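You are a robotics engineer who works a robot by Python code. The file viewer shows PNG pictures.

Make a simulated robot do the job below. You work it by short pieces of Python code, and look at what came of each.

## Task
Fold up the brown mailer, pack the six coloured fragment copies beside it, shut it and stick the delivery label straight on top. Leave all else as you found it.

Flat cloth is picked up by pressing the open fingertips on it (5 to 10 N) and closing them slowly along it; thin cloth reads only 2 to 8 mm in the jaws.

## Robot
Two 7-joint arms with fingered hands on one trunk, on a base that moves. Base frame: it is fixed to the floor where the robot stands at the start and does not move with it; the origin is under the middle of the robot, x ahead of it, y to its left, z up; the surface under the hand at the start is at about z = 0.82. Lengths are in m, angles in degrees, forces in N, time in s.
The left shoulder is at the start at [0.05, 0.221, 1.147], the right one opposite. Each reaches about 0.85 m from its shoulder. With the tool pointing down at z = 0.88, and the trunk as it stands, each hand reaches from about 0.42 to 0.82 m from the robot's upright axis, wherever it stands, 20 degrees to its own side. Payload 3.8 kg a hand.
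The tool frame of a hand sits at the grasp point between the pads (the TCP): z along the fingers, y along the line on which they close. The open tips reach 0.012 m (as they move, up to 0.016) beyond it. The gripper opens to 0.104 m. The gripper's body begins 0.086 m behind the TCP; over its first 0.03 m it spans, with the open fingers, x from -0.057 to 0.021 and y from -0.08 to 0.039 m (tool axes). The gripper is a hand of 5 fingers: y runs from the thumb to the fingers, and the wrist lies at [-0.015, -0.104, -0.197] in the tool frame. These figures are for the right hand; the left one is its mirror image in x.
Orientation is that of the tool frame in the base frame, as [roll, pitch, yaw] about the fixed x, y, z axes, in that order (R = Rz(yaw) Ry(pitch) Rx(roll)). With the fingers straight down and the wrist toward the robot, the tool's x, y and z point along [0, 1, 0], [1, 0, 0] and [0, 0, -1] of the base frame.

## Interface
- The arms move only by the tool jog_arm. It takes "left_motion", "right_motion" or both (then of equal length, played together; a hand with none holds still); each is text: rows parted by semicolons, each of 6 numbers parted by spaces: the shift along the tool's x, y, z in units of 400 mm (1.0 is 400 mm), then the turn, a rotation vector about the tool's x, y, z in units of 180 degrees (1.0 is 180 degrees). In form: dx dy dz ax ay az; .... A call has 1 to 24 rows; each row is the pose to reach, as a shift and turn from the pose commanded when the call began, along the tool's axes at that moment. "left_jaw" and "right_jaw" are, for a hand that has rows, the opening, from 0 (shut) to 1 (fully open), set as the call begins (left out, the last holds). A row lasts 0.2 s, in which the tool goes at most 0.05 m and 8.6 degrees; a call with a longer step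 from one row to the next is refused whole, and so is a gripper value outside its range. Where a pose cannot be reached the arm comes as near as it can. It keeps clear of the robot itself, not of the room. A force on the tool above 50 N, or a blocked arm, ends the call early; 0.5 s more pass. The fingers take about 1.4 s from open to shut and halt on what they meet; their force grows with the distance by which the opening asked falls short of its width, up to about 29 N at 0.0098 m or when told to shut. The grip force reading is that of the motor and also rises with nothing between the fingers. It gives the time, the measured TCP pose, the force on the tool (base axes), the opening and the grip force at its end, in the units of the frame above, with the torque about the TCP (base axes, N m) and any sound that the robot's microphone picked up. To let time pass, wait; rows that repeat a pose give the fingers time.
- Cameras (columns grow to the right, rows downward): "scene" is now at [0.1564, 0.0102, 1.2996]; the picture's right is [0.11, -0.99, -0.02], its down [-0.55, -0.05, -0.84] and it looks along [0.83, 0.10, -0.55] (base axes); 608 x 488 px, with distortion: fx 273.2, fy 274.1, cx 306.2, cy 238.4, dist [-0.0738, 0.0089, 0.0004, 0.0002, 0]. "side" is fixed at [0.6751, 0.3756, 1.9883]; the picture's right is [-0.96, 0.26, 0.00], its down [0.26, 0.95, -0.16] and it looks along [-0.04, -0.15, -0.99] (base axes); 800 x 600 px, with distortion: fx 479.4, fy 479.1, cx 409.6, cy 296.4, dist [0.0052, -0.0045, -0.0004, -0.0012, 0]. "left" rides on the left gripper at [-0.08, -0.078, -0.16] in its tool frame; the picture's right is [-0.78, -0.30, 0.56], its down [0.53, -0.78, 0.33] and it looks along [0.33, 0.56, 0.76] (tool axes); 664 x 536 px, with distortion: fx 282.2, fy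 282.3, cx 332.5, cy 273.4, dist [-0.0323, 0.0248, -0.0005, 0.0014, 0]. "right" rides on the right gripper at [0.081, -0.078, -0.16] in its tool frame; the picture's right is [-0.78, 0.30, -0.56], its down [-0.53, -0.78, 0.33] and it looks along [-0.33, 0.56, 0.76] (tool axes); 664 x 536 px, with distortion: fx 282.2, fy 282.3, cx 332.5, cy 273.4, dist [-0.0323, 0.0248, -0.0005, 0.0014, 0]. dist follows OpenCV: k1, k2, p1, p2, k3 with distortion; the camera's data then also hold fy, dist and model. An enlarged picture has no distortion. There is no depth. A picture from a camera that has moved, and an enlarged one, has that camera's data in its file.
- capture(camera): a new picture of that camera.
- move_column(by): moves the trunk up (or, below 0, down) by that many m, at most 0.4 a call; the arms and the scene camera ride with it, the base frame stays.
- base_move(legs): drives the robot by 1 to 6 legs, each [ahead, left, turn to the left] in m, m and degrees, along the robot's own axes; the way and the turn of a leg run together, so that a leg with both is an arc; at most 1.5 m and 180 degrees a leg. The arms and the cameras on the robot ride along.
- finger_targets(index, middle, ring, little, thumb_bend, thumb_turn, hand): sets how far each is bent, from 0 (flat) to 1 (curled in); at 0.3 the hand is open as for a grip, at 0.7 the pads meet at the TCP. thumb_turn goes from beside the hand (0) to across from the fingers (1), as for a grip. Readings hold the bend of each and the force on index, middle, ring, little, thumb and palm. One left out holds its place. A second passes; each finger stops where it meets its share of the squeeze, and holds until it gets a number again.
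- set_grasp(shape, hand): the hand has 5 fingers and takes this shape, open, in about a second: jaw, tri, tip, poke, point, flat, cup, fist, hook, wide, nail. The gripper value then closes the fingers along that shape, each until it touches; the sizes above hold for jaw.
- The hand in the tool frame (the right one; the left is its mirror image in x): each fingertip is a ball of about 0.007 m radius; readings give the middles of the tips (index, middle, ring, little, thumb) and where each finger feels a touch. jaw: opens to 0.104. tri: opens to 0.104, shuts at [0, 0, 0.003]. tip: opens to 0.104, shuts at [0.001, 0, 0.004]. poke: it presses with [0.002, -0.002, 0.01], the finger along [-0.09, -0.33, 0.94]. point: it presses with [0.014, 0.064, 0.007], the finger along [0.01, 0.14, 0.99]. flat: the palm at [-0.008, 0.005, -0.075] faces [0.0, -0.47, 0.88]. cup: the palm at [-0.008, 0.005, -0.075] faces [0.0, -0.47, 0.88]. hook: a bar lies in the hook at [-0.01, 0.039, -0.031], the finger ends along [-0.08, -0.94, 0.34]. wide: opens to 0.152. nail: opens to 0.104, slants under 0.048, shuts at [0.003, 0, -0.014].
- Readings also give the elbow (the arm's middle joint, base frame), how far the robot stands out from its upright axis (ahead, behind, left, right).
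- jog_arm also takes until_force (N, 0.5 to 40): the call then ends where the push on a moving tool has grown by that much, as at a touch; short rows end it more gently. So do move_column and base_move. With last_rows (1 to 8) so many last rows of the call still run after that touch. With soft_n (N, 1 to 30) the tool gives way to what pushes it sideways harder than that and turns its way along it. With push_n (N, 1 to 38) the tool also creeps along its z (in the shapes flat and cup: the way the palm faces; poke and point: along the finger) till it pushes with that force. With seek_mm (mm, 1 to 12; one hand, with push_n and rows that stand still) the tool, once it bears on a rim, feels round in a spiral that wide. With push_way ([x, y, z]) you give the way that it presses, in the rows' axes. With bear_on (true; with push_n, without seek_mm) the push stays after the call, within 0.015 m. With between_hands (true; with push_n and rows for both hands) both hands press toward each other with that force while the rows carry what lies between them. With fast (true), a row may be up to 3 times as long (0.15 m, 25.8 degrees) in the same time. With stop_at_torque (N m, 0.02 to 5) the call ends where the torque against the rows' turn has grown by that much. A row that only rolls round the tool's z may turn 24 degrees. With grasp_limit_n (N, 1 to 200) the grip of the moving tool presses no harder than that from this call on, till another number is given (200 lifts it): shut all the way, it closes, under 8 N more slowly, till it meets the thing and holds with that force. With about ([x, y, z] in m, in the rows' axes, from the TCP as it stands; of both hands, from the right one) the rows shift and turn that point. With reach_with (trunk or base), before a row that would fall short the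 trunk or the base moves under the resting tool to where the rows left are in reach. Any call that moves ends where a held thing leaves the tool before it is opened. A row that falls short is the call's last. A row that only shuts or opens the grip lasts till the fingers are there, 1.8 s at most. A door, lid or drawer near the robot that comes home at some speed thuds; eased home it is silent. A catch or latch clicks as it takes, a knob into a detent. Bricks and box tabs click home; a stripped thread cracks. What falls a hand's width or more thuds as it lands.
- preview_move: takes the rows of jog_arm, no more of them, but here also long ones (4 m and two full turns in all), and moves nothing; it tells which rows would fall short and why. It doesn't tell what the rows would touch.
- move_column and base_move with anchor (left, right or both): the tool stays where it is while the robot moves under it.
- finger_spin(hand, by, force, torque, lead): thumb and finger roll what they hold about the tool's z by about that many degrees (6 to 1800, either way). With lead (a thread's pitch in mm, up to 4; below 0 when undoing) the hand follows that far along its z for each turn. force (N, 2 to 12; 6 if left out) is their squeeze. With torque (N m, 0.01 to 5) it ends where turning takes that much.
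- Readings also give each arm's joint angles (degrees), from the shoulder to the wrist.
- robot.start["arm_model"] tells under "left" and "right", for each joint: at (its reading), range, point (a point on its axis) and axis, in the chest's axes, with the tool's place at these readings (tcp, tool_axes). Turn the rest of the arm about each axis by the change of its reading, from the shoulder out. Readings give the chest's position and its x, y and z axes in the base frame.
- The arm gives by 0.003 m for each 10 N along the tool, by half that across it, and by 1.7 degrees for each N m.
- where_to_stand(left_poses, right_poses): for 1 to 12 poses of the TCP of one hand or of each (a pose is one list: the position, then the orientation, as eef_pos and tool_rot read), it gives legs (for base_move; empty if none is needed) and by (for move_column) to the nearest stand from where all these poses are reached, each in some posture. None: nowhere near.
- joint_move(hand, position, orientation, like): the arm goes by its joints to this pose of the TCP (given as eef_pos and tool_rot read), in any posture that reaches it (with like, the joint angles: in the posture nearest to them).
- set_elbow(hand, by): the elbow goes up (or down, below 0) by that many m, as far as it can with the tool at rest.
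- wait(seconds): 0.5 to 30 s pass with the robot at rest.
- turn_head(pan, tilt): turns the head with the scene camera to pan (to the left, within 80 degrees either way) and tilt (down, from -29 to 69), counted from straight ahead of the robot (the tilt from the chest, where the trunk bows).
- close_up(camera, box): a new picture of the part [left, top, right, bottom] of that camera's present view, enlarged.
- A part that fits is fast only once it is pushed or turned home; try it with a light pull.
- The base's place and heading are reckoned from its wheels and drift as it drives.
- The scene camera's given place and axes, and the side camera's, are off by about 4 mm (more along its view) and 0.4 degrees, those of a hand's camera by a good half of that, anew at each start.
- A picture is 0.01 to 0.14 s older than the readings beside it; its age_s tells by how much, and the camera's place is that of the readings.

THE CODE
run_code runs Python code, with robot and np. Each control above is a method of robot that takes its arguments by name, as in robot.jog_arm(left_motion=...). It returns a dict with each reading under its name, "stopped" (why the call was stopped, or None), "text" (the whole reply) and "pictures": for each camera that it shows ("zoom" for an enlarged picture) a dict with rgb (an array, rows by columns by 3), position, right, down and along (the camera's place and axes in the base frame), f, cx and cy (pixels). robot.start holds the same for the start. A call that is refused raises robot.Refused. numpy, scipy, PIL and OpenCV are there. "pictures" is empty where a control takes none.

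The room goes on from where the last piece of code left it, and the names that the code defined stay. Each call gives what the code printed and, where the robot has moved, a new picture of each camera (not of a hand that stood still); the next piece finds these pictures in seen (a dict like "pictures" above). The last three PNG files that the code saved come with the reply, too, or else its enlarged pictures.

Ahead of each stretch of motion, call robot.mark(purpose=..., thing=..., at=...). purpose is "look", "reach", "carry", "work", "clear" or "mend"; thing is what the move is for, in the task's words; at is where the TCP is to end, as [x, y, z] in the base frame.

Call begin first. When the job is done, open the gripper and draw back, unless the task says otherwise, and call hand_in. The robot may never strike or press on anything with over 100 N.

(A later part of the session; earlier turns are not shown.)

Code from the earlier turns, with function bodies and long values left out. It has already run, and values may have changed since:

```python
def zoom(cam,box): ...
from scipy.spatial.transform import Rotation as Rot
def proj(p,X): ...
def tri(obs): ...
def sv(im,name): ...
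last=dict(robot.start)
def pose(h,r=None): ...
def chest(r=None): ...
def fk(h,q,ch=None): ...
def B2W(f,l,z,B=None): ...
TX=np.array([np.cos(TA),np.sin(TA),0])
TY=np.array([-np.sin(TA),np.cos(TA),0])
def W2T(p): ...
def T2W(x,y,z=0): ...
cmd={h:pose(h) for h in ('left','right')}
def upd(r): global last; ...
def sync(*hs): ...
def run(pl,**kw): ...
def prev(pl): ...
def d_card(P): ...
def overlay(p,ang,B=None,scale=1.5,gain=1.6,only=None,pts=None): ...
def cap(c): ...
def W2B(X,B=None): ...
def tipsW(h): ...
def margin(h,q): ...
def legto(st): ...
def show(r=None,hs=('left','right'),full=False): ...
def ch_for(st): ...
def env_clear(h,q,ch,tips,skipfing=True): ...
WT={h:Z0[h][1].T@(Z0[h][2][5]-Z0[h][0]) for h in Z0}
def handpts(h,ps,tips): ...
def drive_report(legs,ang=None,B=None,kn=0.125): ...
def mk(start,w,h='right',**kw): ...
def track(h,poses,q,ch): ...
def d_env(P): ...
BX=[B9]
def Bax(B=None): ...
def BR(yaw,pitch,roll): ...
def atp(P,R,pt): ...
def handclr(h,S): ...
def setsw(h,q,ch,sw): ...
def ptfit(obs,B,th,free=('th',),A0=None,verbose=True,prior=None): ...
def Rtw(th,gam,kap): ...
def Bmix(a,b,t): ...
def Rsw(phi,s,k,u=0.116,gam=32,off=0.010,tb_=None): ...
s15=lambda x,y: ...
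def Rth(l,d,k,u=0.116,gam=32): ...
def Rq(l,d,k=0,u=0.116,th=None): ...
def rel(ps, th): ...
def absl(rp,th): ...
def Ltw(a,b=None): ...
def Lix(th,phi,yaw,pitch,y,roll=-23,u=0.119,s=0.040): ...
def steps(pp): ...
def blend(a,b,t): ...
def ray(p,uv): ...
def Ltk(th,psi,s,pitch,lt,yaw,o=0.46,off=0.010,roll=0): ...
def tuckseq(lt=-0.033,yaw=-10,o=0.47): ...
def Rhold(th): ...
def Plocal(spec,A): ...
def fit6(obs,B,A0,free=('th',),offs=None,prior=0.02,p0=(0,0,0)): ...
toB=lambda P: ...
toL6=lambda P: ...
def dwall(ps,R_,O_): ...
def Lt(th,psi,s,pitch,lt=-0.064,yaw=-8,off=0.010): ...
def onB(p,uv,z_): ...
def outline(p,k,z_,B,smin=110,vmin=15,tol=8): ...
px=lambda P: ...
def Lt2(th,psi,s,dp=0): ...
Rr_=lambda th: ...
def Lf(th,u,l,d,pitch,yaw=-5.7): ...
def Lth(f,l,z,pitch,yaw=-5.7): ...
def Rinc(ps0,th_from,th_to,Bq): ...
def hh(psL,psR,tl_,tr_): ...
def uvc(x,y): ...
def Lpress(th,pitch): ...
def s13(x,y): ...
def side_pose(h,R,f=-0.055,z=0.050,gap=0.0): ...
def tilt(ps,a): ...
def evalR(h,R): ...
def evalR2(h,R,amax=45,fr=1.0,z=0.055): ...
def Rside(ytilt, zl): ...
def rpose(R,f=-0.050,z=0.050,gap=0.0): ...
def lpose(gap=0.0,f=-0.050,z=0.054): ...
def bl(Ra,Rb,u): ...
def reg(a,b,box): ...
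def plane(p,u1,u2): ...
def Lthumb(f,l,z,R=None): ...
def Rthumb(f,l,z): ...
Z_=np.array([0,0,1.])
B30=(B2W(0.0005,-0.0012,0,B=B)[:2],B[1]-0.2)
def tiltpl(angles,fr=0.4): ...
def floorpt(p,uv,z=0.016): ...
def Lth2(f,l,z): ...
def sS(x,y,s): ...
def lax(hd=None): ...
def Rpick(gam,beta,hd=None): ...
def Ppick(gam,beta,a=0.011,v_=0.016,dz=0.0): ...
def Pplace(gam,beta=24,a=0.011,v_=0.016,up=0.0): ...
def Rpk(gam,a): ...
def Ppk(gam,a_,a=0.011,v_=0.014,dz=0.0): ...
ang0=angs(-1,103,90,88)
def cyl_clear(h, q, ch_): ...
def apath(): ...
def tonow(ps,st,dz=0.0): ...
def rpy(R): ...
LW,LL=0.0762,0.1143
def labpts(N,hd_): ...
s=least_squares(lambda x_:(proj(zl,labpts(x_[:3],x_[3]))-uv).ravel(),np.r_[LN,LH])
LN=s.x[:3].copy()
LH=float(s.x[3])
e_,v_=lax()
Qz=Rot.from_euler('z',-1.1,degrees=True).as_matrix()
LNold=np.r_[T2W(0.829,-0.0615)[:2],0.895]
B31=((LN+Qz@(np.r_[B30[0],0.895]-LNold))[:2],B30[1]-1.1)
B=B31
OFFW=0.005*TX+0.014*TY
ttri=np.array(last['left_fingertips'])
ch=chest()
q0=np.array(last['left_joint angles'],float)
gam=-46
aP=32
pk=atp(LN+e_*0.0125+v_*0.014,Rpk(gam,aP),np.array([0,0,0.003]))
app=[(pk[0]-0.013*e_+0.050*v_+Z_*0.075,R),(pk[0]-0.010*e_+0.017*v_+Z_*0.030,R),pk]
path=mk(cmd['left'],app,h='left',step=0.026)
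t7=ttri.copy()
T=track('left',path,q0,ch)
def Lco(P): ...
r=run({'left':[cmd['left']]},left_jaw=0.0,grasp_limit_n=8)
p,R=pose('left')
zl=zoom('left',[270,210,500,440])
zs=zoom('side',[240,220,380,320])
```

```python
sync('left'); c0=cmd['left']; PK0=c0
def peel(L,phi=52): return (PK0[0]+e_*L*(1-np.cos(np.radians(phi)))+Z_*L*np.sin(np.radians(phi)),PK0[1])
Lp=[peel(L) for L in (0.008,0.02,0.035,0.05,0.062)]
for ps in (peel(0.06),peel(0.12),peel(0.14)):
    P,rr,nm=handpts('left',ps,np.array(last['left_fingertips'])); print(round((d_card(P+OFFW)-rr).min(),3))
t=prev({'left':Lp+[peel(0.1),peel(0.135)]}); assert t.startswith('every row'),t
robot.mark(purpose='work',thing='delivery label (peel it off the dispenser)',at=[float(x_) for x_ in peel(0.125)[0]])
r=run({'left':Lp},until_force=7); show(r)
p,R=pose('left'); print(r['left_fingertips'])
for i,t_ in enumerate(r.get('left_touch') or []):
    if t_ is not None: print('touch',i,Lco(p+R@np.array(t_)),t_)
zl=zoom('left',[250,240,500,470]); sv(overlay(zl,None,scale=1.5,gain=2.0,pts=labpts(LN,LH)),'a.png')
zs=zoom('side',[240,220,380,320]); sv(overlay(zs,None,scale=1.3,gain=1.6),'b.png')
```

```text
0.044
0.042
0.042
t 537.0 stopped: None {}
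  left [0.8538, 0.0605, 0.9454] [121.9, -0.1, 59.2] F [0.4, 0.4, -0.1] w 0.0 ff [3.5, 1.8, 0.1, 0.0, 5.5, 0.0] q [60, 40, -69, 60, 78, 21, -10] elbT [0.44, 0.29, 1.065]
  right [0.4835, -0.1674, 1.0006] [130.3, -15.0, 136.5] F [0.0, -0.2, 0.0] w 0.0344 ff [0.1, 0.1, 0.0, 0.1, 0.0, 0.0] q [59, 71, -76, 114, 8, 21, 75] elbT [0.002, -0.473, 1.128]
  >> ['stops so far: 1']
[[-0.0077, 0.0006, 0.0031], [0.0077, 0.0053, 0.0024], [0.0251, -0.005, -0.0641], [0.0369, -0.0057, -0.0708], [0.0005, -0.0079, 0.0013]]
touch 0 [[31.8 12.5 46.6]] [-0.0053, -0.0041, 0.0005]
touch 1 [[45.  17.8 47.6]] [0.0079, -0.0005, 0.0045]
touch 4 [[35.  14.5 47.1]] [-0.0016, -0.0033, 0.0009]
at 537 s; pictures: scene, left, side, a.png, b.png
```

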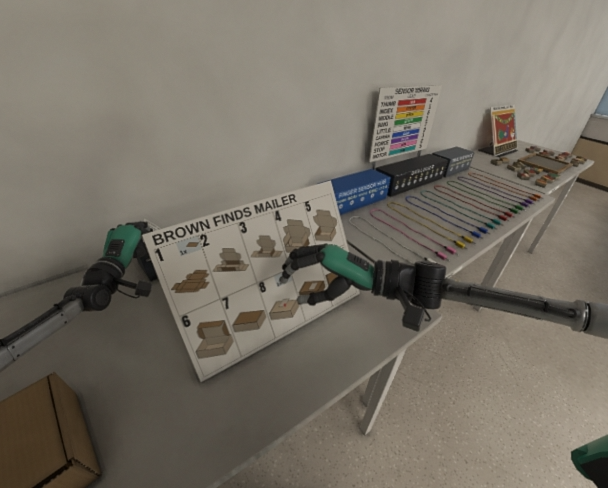

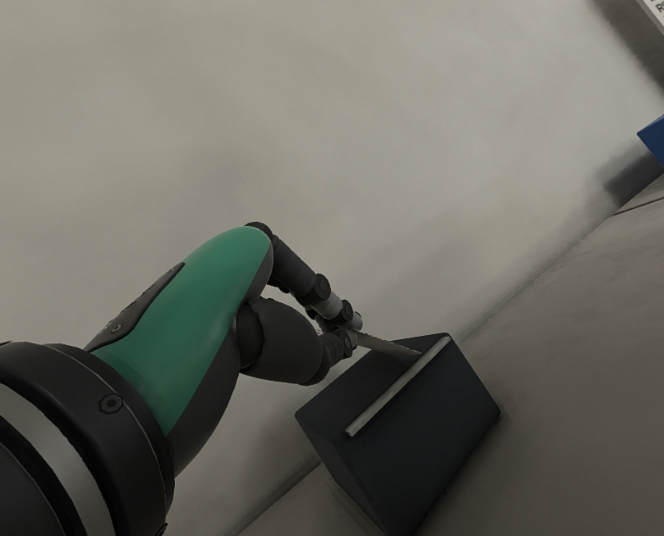

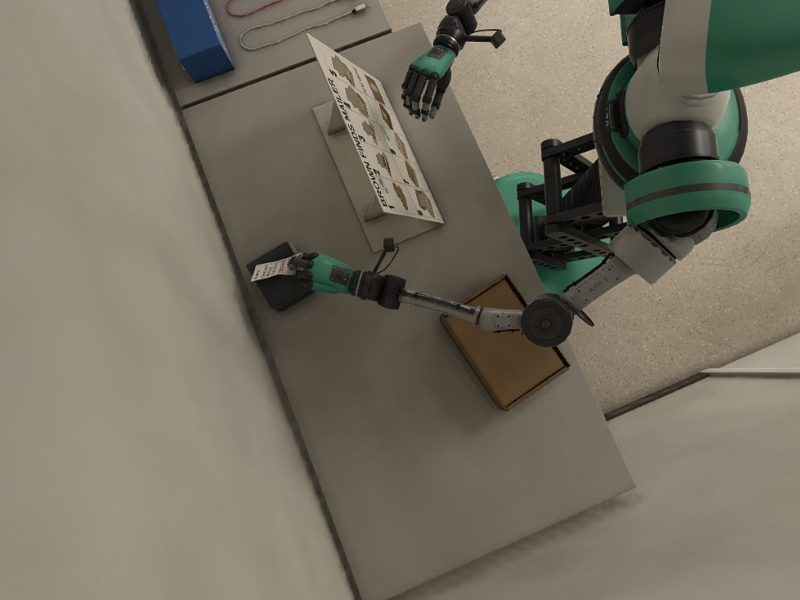

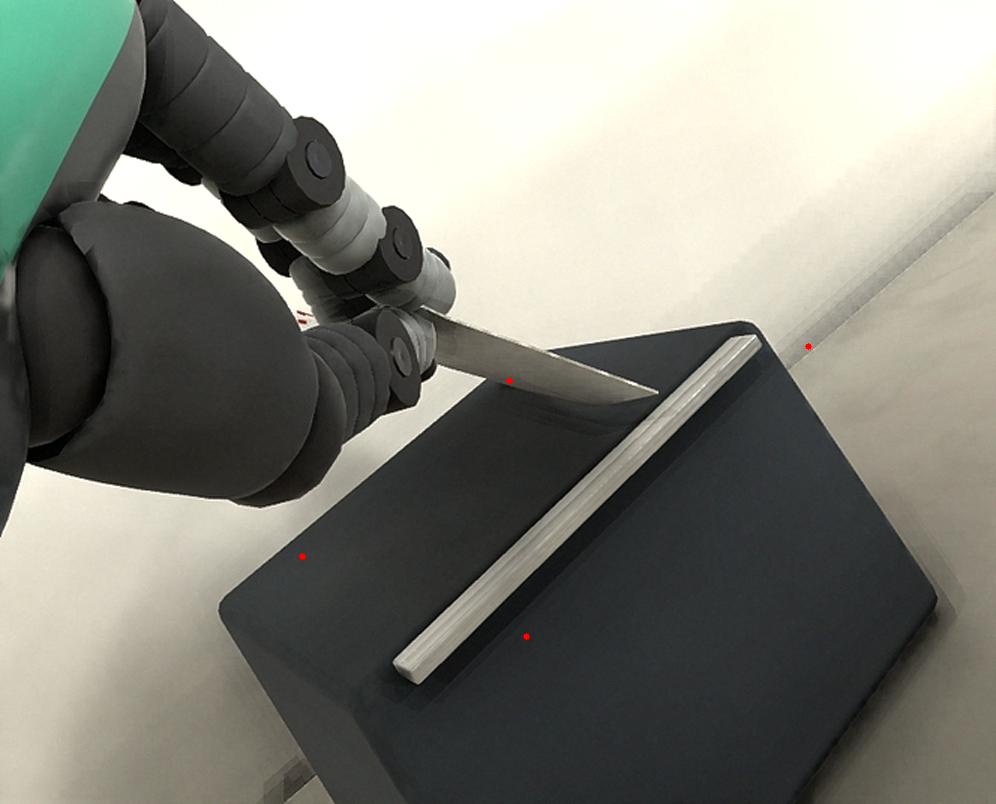

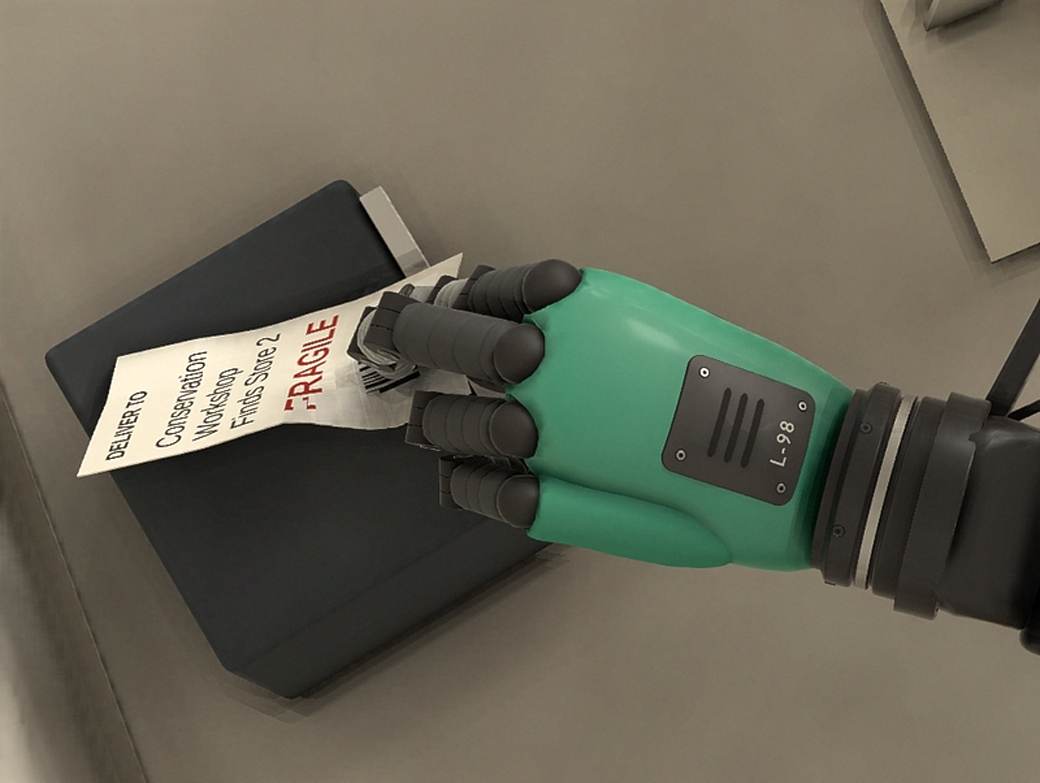

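```python
sync('left'); c0=cmd['left']
Lp=[(c0[0]+Z_*a+v_*b-e_*c,c0[1]) for a,b,c in ((0.008,0,0),(0.025,0.004,0),(0.045,0.018,0.004),(0.062,0.045,0.014),(0.070,0.068,0.024))]
for ps in Lp:
    P,rr,nm=handpts('left',ps,np.array(last['left_fingertips'])); print(round((d_card(P+OFFW)-rr).min(),3),end=' ')
t=prev({'left':Lp}); assert t.startswith('every row'),t
robot.mark(purpose='carry',thing='delivery label',at=[float(x_) for x_ in Lp[-1][0]])
r=run({'left':Lp}); show(r); print(r['left_fingertips'],r['left_bend'],r.get('left_touch'))
zl=zoom('left',[250,240,500,470]); sv(overlay(zl,None,scale=1.5,gain=2.0),'a.png')
zs=zoom('side',[240,235,400,355]); sv(overlay(zs,None,scale=1.3,gain=1.6),'b.png')
u=proj(cap('scene'),np.array([pose('left')[0]]))[0]; print(u)
zc=zoom('scene',[int(u[0])-35,int(u[1])-35,int(u[0])+45,int(u[1])+35]); sv(overlay(zc,None,scale=1.5,gain=1.8),'c.png')
```

```text
0.042 0.037 0.036 0.051 0.071 t 538.4 stopped: None {}
  left [0.8127, 0.1202, 1.0137] [121.9, -0.1, 59.2] F [0.2, 0.4, 0.7] w 0.0 ff [3.8, 2.6, 0.0, 0.0, 6.4, 0.0] q [53, 57, -58, 84, 99, 14, -30] elbT [0.408, 0.377, 1.084]
  right [0.4834, -0.1673, 1.0004] [130.2, -15.0, 136.5] F [0.5, 0.0, -0.3] w 0.0344 ff [0.0, 0.0, 0.1, 0.0, 0.0, 0.0] q [60, 71, -76, 114, 8, 21, 75] elbT [0.002, -0.472, 1.127]
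  >> ['stops so far: 1']
[[-0.0077, 0.0006, 0.0031], [0.0084, 0.0039, 0.0027], [0.0251, -0.005, -0.0641], [0.0369, -0.0057, -0.0708], [0.0002, -0.0067, 0.0019]] [0.7, 0.71, 1.0, 1.0, 0.69, 1.0] [[-0.0069, -0.003, -0.0013], [0.0074, -0.0008, 0.0049], None, None, [-0.0006, -0.0029, 0.0009]]
[117.69441616 228.16596874]
at 538 s; pictures: scene, left, side, a.png, b.png, c.png
```

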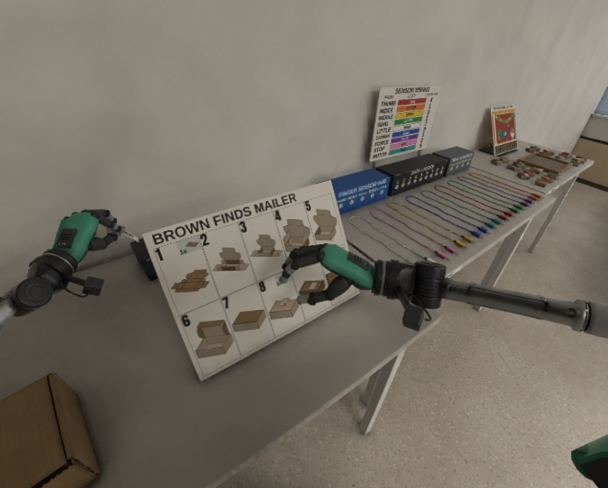

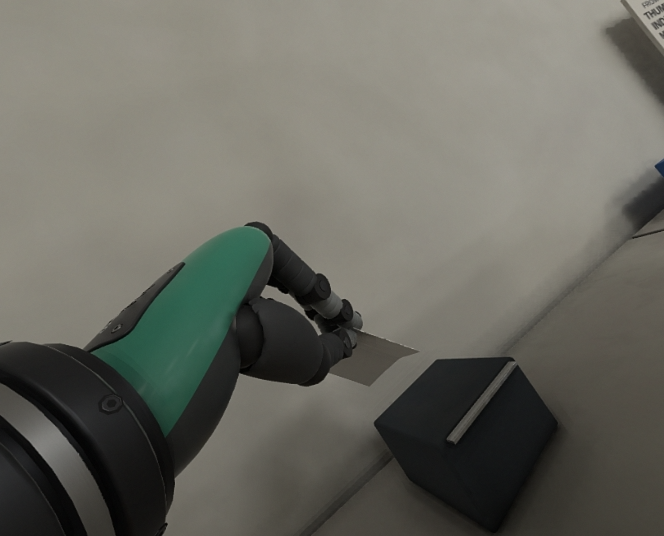

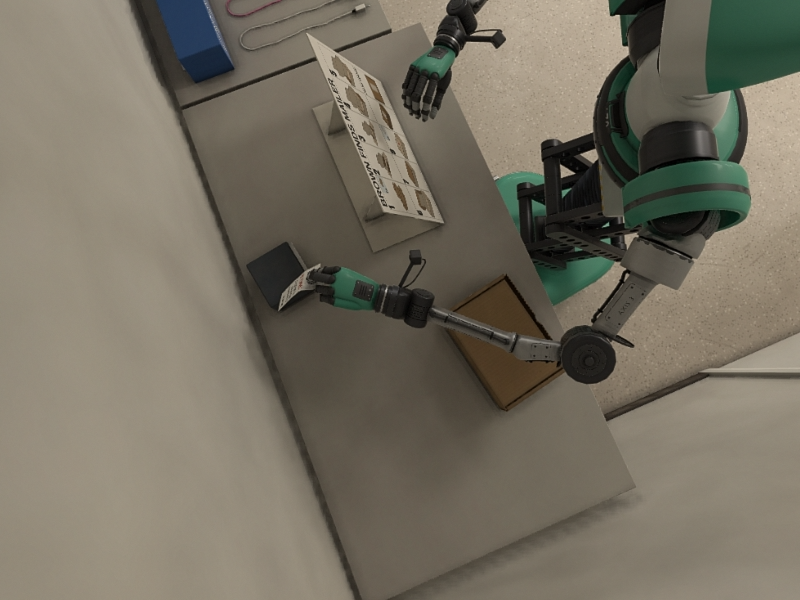

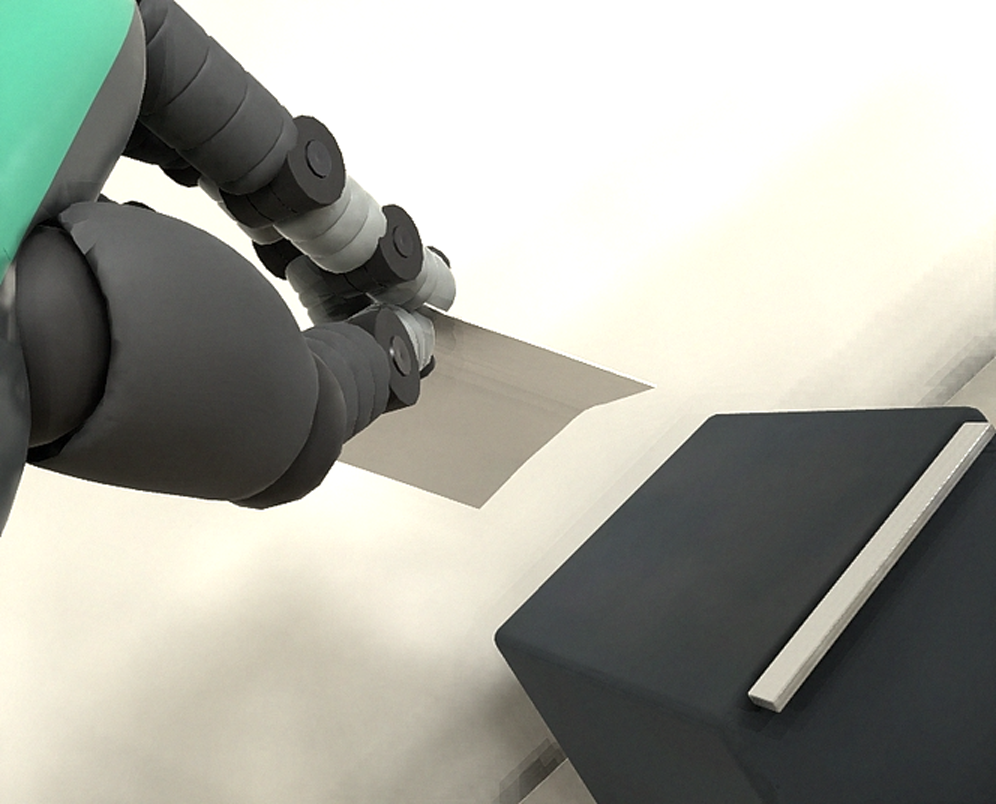

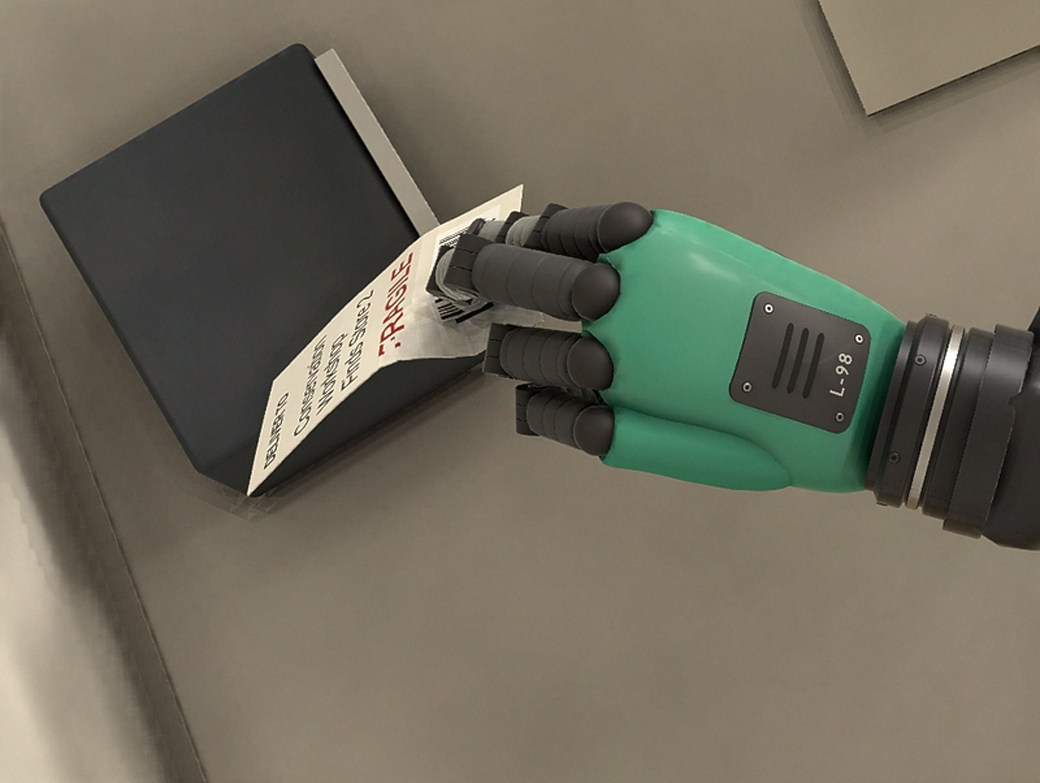

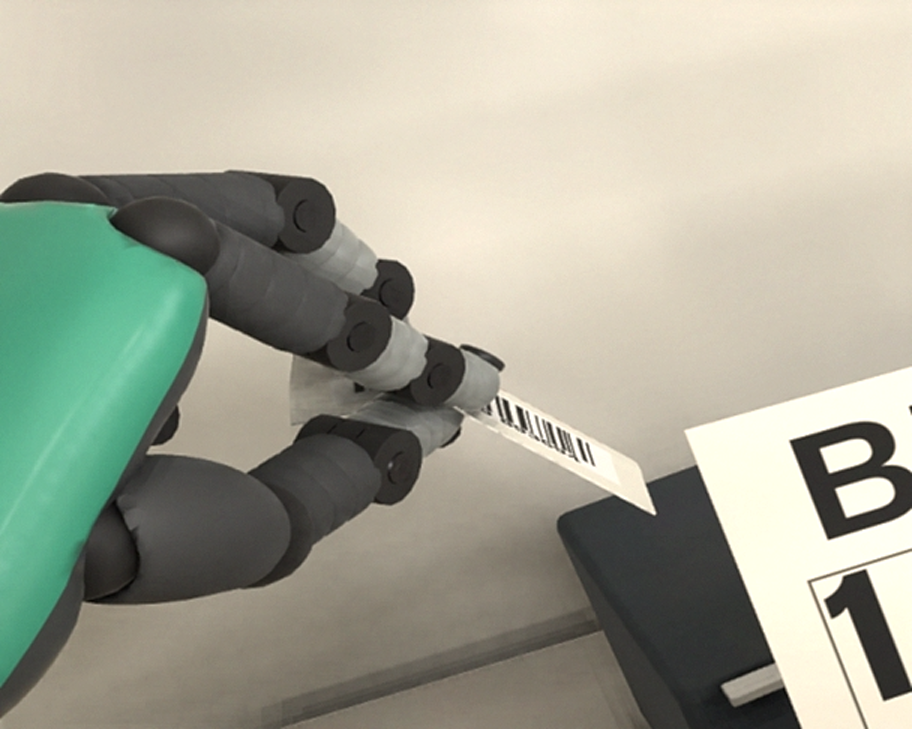

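```python
tw=tipsW('left'); p,R=pose('left')
def fixcam(z,off): z=dict(z); z['position']=np.array(z['position'])-off; return z
zsF=fixcam(zs,OFFW)
def Hco(P):
    d=np.atleast_2d(P)-pose('left')[0]; return np.round(np.stack([d@e_,d@v_,d[:,2]],1)*1000,1)
pts={}
for nm,a,b in (('nearR',(655,387),(523,184)),('kinkR',(582,410),(420,238)),('farR',(480,508),(274,380))):
    X,e=tri([(zl,s15(*a)),(zsF,sS(*b,1.3))]); pts[nm]=X; print(nm,Hco(X),e)
def onray(z,uv,P,d):
    c,v=ray(z,np.array([uv])); v=v[0]; b=(P-c)@v; q=d*d-np.sum((P-c-b*v)**2); return [c+v*(b+s_*np.sqrt(max(q,0))) for s_ in (-1,1)]
fl=onray(zsF,sS(248,495,1.3),pts['farR'],LW); print('farL',Hco(np.array(fl)))
print('left-cam check of far edge',[np.round((proj(zl,np.array([pts['farR']+0.35*(f-pts['farR'])]))[0]+.5)*1.5) for f in fl])
kl=onray(zsF,sS(382,366,1.3),fl[0],0.068); print('kinkL',Hco(np.array(kl)))
print(np.linalg.norm(pts['nearR']-pts['kinkR']),np.linalg.norm(pts['farR']-pts['kinkR']),Hco(tw))
```

```text
nearR [[-25.5 -29.3 -39.6]] [0.0002, 0.0002]
kinkR [[ 13.1 -33.7 -47.1]] [0.0007, 0.0007]
farR [[ 81.2 -24.7 -71.9]] [0.0023, 0.0023]
farL [[  98.    22.2  -14.3]
 [ 119.    -8.3 -136. ]]
left-cam check of far edge [array([383., 489.]), array([484., 592.])]
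kinkL [[ 37.7  15.4  16.4]
 [ 45.3  -2.1 -49.7]]
0.03954970585632395 0.07305767188788286 [[ -3.5  -7.5  -1.1]
 [  9.1   2.7   1.9]
 [-21.5  58.5  29.7]
 [-17.3  71.   32.6]
 [ -1.2   1.5  -6.7]]
at 538 s; pictures: none, as the robot has not moved
```

```python
robot.mark(purpose='carry',thing='delivery label (level it: hold with middle finger and thumb)',at=[float(x_) for x_ in pose('left')[0]])
r=upd(robot.finger_targets(index=0.52,hand='left')); show(r); print(r['left_fingertips'],r['left_bend'],r.get('left_touch'))
zl=zoom('left',[250,240,500,470]); sv(overlay(zl,None,scale=1.5,gain=2.0),'a.png')
zs=zoom('side',[240,235,400,355]); sv(overlay(zs,None,scale=1.3,gain=1.6),'b.png')
u=proj(cap('scene'),np.array([pose('left')[0]]))[0]
zc=zoom('scene',[int(u[0])-35,int(u[1])-35,int(u[0])+45,int(u[1])+45]); sv(overlay(zc,None,scale=1.5,gain=1.8),'c.png')
```

```text
t 539.3 stopped: None {}
  left [0.8129, 0.1203, 1.0136] [121.9, -0.1, 59.2] F [0.3, 0.6, -0.7] w 0.0 ff [1.0, 2.2, 0.1, 0.0, 3.8, 0.0] q [53, 57, -58, 84, 99, 14, -30] elbT [0.408, 0.377, 1.084]
  right [0.4834, -0.1672, 1.0005] [130.3, -15.0, 136.4] F [-0.3, -0.1, -0.8] w 0.0344 ff [0.0, 0.0, 0.0, 0.0, 0.0, 0.1] q [60, 71, -76, 114, 8, 21, 75] elbT [-0.001, -0.471, 1.13]
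  >> ['stops so far: 1']
[[-0.0083, 0.0085, 0.0062], [0.0091, 0.0039, 0.0018], [0.0251, -0.005, -0.0641], [0.0369, -0.0057, -0.0708], [-0.0009, -0.0029, 0.0003]] [0.64, 0.71, 1.0, 1.0, 0.72, 1.0] [[-0.0074, 0.005, -0.0059], [0.0059, -0.0007, 0.0042], None, None, [0.001, 0.0006, 0.001]]
at 539 s; pictures: scene, side, a.png, b.png, c.png
```

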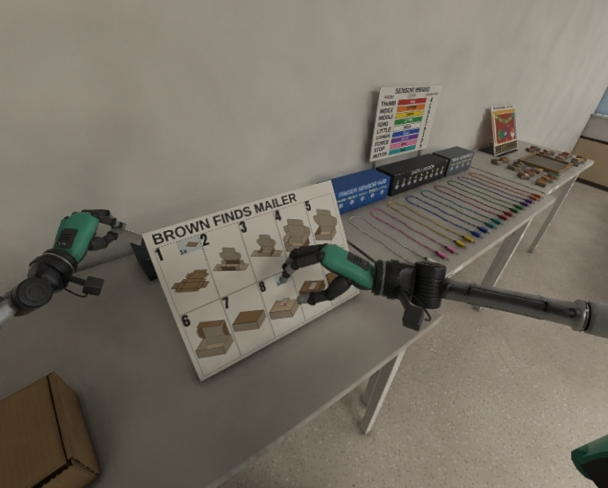

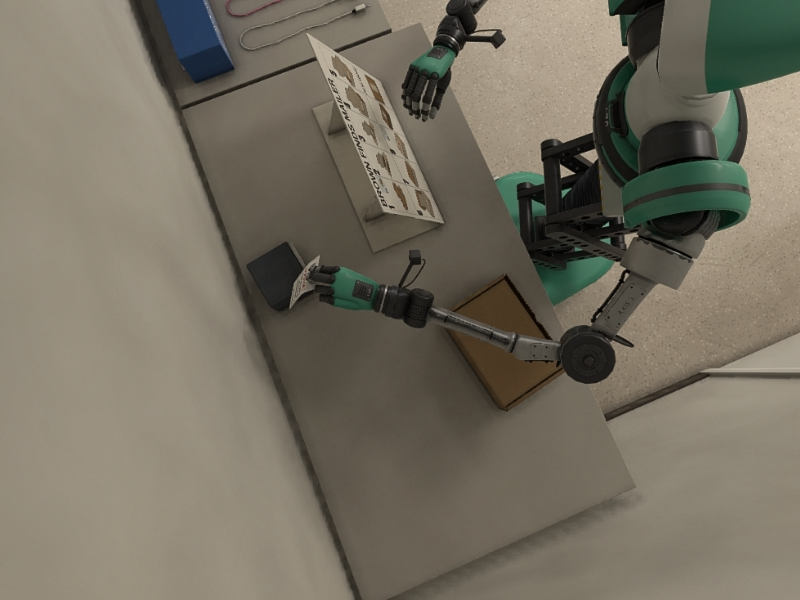

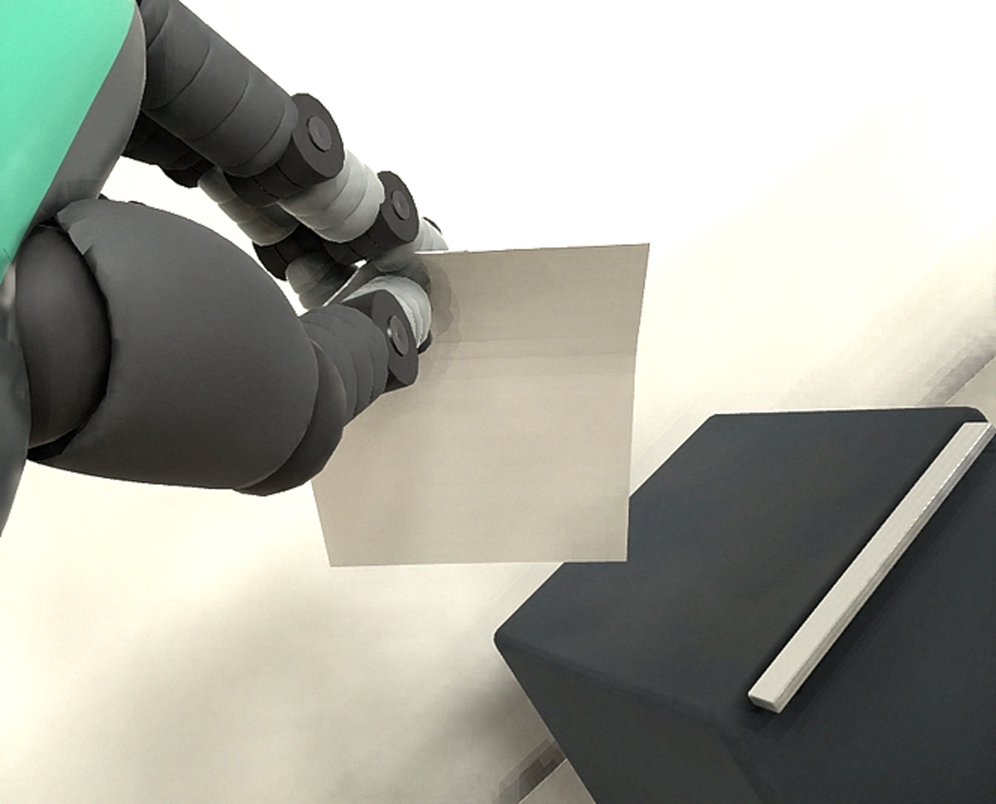

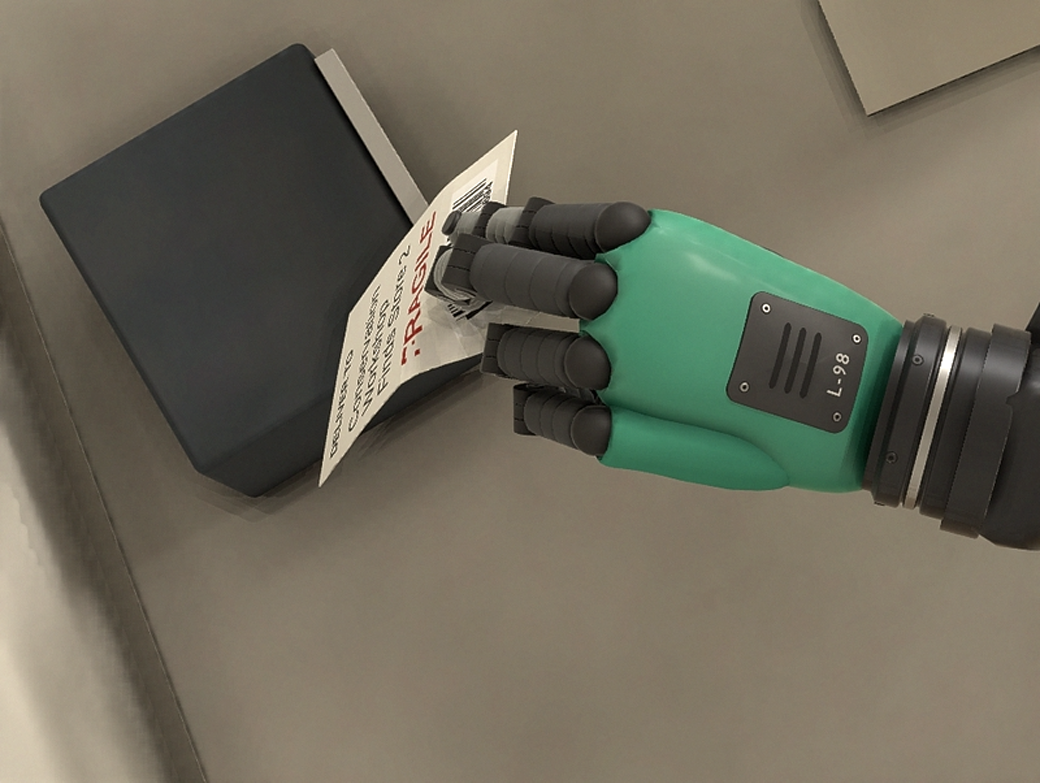

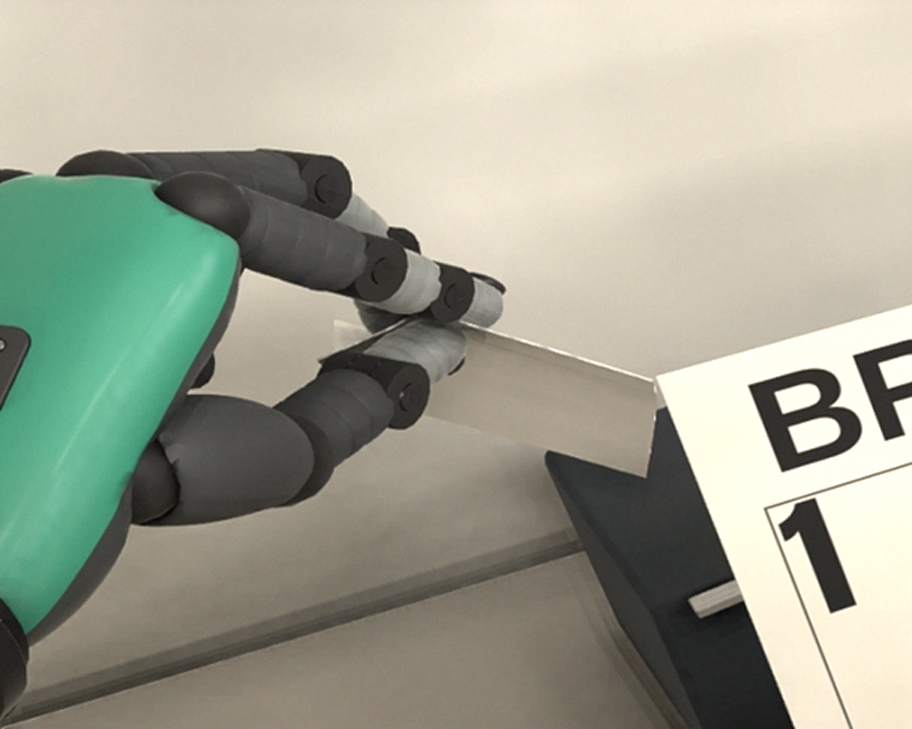

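```python
rc=robot.capture(camera='left'); print([k for k in rc.keys()]); print(rc['text'][:1500])
zl=zoom('left',[250,240,500,470]); sv(overlay(zl,None,scale=1.5,gain=2.0),'a.png')
zs=zoom('side',[240,235,400,355]); sv(overlay(zs,None,scale=1.3,gain=1.6),'b.png')
```

```text
['stopped', 'text', 'taken', 'pictures']
taken
at 539 s; pictures: a.png, b.png
```

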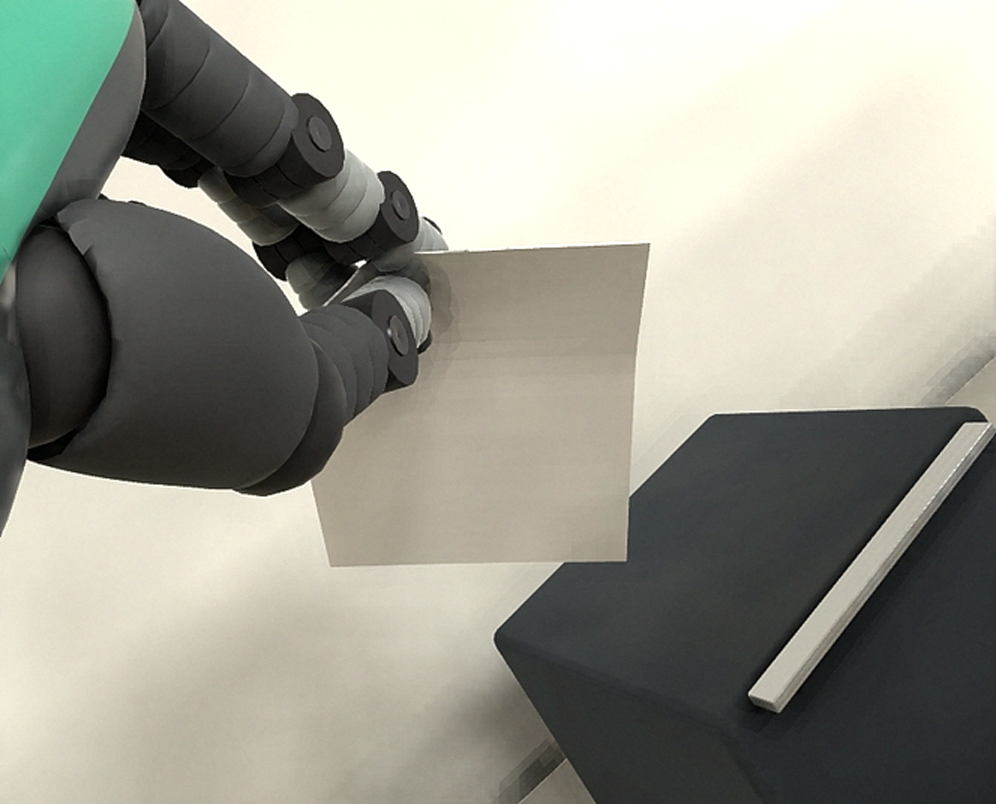

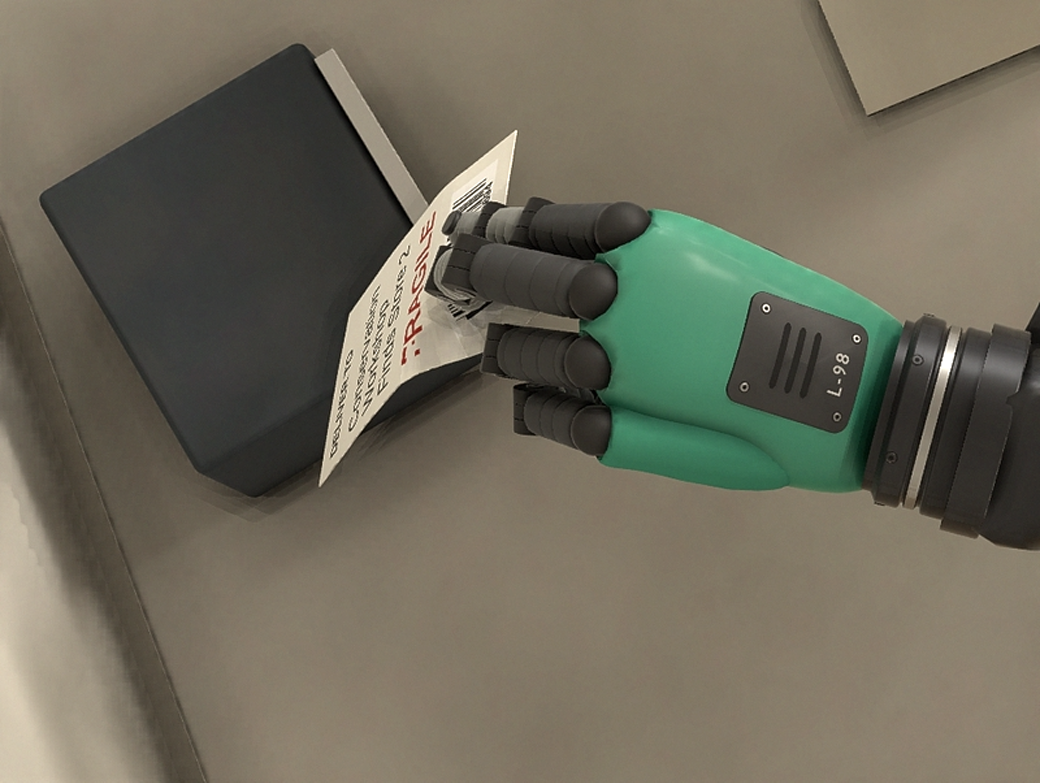

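```python
print(r['text'][:1400])
zsF=fixcam(zs,OFFW); pts={}
for nm,a,b in (('nearR',(650,243),(518,130)),('farR',(626,560),(349,314)),('farL',(330,566),(318,487))):
    X,e=tri([(zl,s15(*a)),(zsF,sS(*b,1.3))]); pts[nm]=X; print(nm,Hco(X),e)
print(np.linalg.norm(pts['farL']-pts['farR']),np.linalg.norm(pts['nearR']-pts['farR']))
```

```text
time_s: 539.3
left_eef_pos: [0.8129, 0.1203, 1.0136]
left_tool_rot: [121.9, -0.1, 59.2]
left_wrist_force: [0.3, 0.6, -0.7]
left_mean force: [0.08, 0.36, -0.13]
left_wrist_torque: [0.02, 0.02, -0.02]
left_width: 0.0
left_grasp_force: 3.6
left_shape: fingers
left_bend: [0.64, 0.71, 1.0, 1.0, 0.72, 1.0]
left_finger forces: [1.0, 2.2, 0.1, 0.0, 3.8, 0.0]
left_fingertips: [[-0.0083, 0.0085, 0.0062], [0.0091, 0.0039, 0.0018], [0.0251, -0.005, -0.0641], [0.0369, -0.0057, -0.0708], [-0.0009, -0.0029, 0.0003]]
left_touch: [[-0.0074, 0.005, -0.0059], [0.0059, -0.0007, 0.0042], -, -, [0.001, 0.0006, 0.001]]
left_joint angles: [52.8, 57.2, -58.0, 84.1, 98.9, 14.2, -29.9]
left_elbow: [0.3577, 0.425, 1.0844]
right_eef_pos: [0.4834, -0.1672, 1.0005]
right_tool_rot: [130.3, -15.0, 136.4]
right_wrist_force: [-0.3, -0.1, -0.8]
right_mean force: [0.0, 0.05, -0.17]
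right_wrist_torque: [-0.01, 0.02, 0.01]
right_width: 0.0344
right_grasp_force: 0.1
right_shape: jaw
right_bend: [0.57, 0.57, 0.57, 0.57, 0.56, 1.0]
right_finger forces: [0.0, 0.0, 0.0, 0.0, 0.0, 0.1]
right_fingertips: [[0.0058, 0.0231, 0.0041], [-0.0113, 0.024, 0.0029], [-0.0272, 0.0245, 0.0], [-0.0425, 0.0261, -0.0126], [-0.0004, -0.0244, 0.0036]]
right_joint angles: [59.6, 70.7, -76.1, 114.5, 8.3, 21.1, 75.1]
right_elbow: [0.0581, -0.4678, 1.1296]
trunk travel left (down, up): [-0.27, 0.187]
robot x, y, heading: [0.0614, 0.0341, -16.0
nearR [[-34.3 -39.6 -16.7]] [0.0002, 0.0002]
farR [[ 50.8 -38.8 -95.8]] [0.0024, 0.0024]
farL [[ 83.7  18.3 -57.8]] [0.0024, 0.0024]
0.07601923585492774 0.11613942535659937
at 539 s; pictures: none, as the robot has not moved
```

```python
p,R=pose('left'); tL=np.array(last['left_fingertips'])
def labframe(pts,ps):
    p,R=ps; b=pts['farL']-pts['farR']; b/=np.linalg.norm(b); a=pts['farR']-pts['nearR']; a-=b*(a@b); a/=np.linalg.norm(a)
    return R.T@((pts['farL']+pts['farR'])/2-p),R.T@np.array([a,b,np.cross(a,b)]).T
FE,ML=labframe(pts,(p,R)); print(np.round(FE,4),np.round(ML,2),'in label axes',np.round(ML.T@FE*1000))
def Rlay(beta):
    return Bax()@Rot.from_euler('y',beta,degrees=True).as_matrix()@ML.T
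def Plaid(beta,up=0.0,f=0.057,l=-0.019): return atp(B2W(f,l,0.084+up,B=B),Rlay(beta),FE)
beta=60; ab=Plaid(beta,0.03); td=Plaid(beta); endp=(B2W(-0.036,W2B(td[0],B)[1],0.083+0.030,B=B),Rlay(58))
print(np.round(W2B(td[0],B)*1000),np.round(W2T(td[0]+td[1]@WT['left']),3),np.round(W2T(endp[0]+endp[1]@WT['left']),3))
ch=chest(); q0=np.array(last['left_joint angles'],float); x,y,hd=last['robot x, y, heading']
car=(p+Z_*0.045-0.06*lax(hd)[0],bl(R,Rot.from_euler('z',-30,degrees=True).as_matrix()@Rlay(beta),0.5))
T=track('left',mk(cmd['left'],[car],h='left'),q0,ch); qc=T[-1][0]; print('carry',np.round(W2T(car[0]),3),qc.round(),min(abs(t[0][5]) for t in T),min(env_clear('left',t[0],ch,tL)['card'][0] for t in T))
for STq in ((-0.05,0.09,9),(-0.05,0.06,4),(-0.07,0.09,5),(-0.04,0.05,8)):
    stQ=(T2W(*STq[:2])[:2],STq[2]+7.2); chQ=ch_for(stQ); t_,R_,_,_=fk('left',qc,chQ)
    T=track('left',mk((t_,R_),[ab,td,endp],h='left'),qc,chQ); Q=np.array([t[0] for t in T])
    qr=np.array(last['right_joint angles'],float); tR,RR_,_,_=fk('right',qr,chQ); pinp=atp(B2W(0.043,-0.019,0.093,B=B),BR(64,50,15),np.array(last['right_fingertips'])[4])
    T2=track('right',mk((tR,RR_),[(pinp[0]+Z_*0.05,pinp[1]),pinp],h='right'),qr,chQ)
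    print(STq,'start',np.round(W2T(t_),2),'mg',round(min(margin('left',q) for q in Q)),'min q6',round(np.abs(Q[:,5]).min()),Q[-1].round().astype(int).tolist(),'elb',np.round(W2T(T[-1][2]),2),{k:v for k,v in env_clear('left',Q[-1],chQ,tL).items() if v[0]<0.12},'R',T2[-1][0].round().astype(int).tolist(),round(T2[-1][4],3))
BXs=BX[0]; handclr('left',[dict(ps=a,A=ang0,o=0.0) for a in (td,endp)]); print(hh(endp,pinp,tL,np.array(last['right_fingertips'])))
```

```text
[ 0.0412 -0.0367  0.0865] [[ 0.55  0.83 -0.09]
 [-0.31  0.3   0.9 ]
 [ 0.78 -0.47  0.42]] in label axes [101. -17.  -1.]
[  7.  -2. 172.] [0.282 0.338 1.001] [0.24  0.331 0.935]
carry [0.766 0.041 1.059] [ 50.  71. -58. 103. 129.  21. -38.] 14.988981052535827 0.063
(-0.05, 0.09, 9) start [0.54 0.48 1.06] mg 19 min q6 23 [35, 55, -69, 113, 118, 50, -35] elb [0.02 0.55 1.03] {'table': (0.081, 'j6')} R [68, 18, -82, 57, 2, 26, 77] 0.0
(-0.05, 0.06, 4) start [0.57 0.39 1.06] mg 23 min q6 24 [32, 65, -68, 116, 116, 53, -28] elb [0.03 0.54 1.07] {'table': (0.083, 'j6')} R [71, 2, -85, 40, 3, 32, 78] 0.0
(-0.07, 0.09, 5) start [0.54 0.43 1.06] mg 20 min q6 24 [35, 57, -68, 113, 119, 51, -34] elb [0.02 0.55 1.04] {'table': (0.081, 'j6')} R [71, 5, -85, 38, 2, 36, 80] 0.0
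(-0.04, 0.05, 8) start [0.55 0.43 1.06] mg 23 min q6 24 [33, 63, -67, 115, 114, 49, -28] elb [0.01 0.53 1.06] {'table': (0.083, 'j6')} R [69, 10, -83, 52, 2, 25, 77] 0.0
   [0.502 0.296 0.992] wr [0.28 0.34 1.  ] {}
   [0.459 0.29  0.933] wr [0.24 0.33 0.93] {'F': (13, 'thumb'), 'lid': (14, 'thumb'), 'tuck': (14, 'thumb')}
(57, 'f0', 'thumb')
at 539 s; pictures: none, as the robot has not moved
```

```python
STq=(-0.045,0.07,8); stQ=(T2W(*STq[:2])[:2],STq[2]+7.2)
pl={'left':mk(cmd['left'],[car],h='left',step=0.03,astep=6)}; t=prev(pl); assert t.startswith('every row'),t
robot.mark(purpose='carry',thing='delivery label',at=[float(x_) for x_ in ab[0]])
r=run(pl); show(r); print(r['left_fingertips'],r['left_bend'])
leg=legto(stQ); print(leg); drive_report([leg],ang0,B)
zl=zoom('left',[250,240,500,470]); sv(overlay(zl,None,scale=1.5,gain=2.0),'a.png')
```

```text
t 540.5 stopped: None {}
  left [0.7547, 0.1357, 1.059] [122.0, 15.4, 60.8] F [-0.2, -0.2, 0.0] w 0.0 ff [1.1, 2.1, 0.0, 0.0, 3.8, 0.0] q [51, 71, -58, 103, 130, 21, -39] elbT [0.377, 0.428, 1.122]
  right [0.4834, -0.1672, 1.0004] [130.2, -15.1, 136.5] F [-0.6, 0.0, -0.1] w 0.0344 ff [0.0, 0.0, 0.0, 0.0, 0.1, 0.0] q [60, 71, -76, 114, 8, 21, 75] elbT [0.005, -0.473, 1.128]
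  >> ['stops so far: 1']
[[-0.0092, 0.0086, 0.0065], [0.0091, 0.0039, 0.0018], [0.0251, -0.005, -0.0641], [0.0369, -0.0057, -0.0708], [-0.0018, -0.0028, 0.0016]] [0.63, 0.71, 1.0, 1.0, 0.72, 1.0]
[-0.11645661999059867, 0.029265983462440637, 31.2]
[0.055 0.033] -20 scissor 0.113 {'left': ('card', 0.133, 'thenar', (0.102, 'j6', 'Bk')), 'right': ('card', 0.087, 'f3', (0.355, 'f0', 'oR'))}
[0.045 0.04 ] -17 scissor 0.128 {'left': ('card', 0.16, 'f0', (0.102, 'j6', 'lid')), 'right': ('card', 0.084, 'f3', (0.328, 'f0', 'oR'))}
[0.035 0.046] -14 scissor 0.143 {'left': ('table', 0.185, 'j6', (0.103, 'j6', 'lid')), 'right': ('card', 0.083, 'f3', (0.3, 'f0', 'oR'))}
[0.024 0.051] -11 scissor 0.159 {'left': ('table', 0.185, 'j6', (0.103, 'j6', 'lid')), 'right': ('card', 0.083, 'f3', (0.273, 'f0', 'oR'))}
[0.013 0.056] -8 scissor 0.175 {'left': ('wall', 0.17, 'elbow', (0.103, 'j6', 'lid')), 'right': ('card', 0.084, 'f3', (0.246, 'f0', 'oR'))}
[0.002 0.06 ] -4 scissor 0.193 {'left': ('wall', 0.155, 'elbow', (0.103, 'j6', 'iL')), 'right': ('card', 0.087, 'f3', (0.221, 'f0', 'oR'))}
[-0.01   0.063] -1 scissor 0.211 {'left': ('wall', 0.143, 'elbow', (0.103, 'j6', 'oL')), 'right': ('card', 0.092, 'f3', (0.196, 'f0', 'oR'))}
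[-0.021  0.066] 2 scissor 0.222 {'left': ('wall', 0.133, 'elbow', (0.109, 'j6', 'oL')), 'right': ('card', 0.098, 'f3', (0.172, 'f0', 'oR'))}
[-0.033  0.068] 5 scissor 0.227 {'left': ('wall', 0.125, 'elbow', (0.121, 'j6', 'oL')), 'right': ('card', 0.111, 'f3', (0.149, 'thumb', 'oR'))}
[-0.045  0.07 ] 8 scissor 0.233 {'left': ('wall', 0.119, 'elbow', (0.14, 'j6', 'oL')), 'right': ('card', 0.13, 'f3', (0.128, 'thumb', 'oR'))}
at 541 s; pictures: scene, left, side, a.png
```

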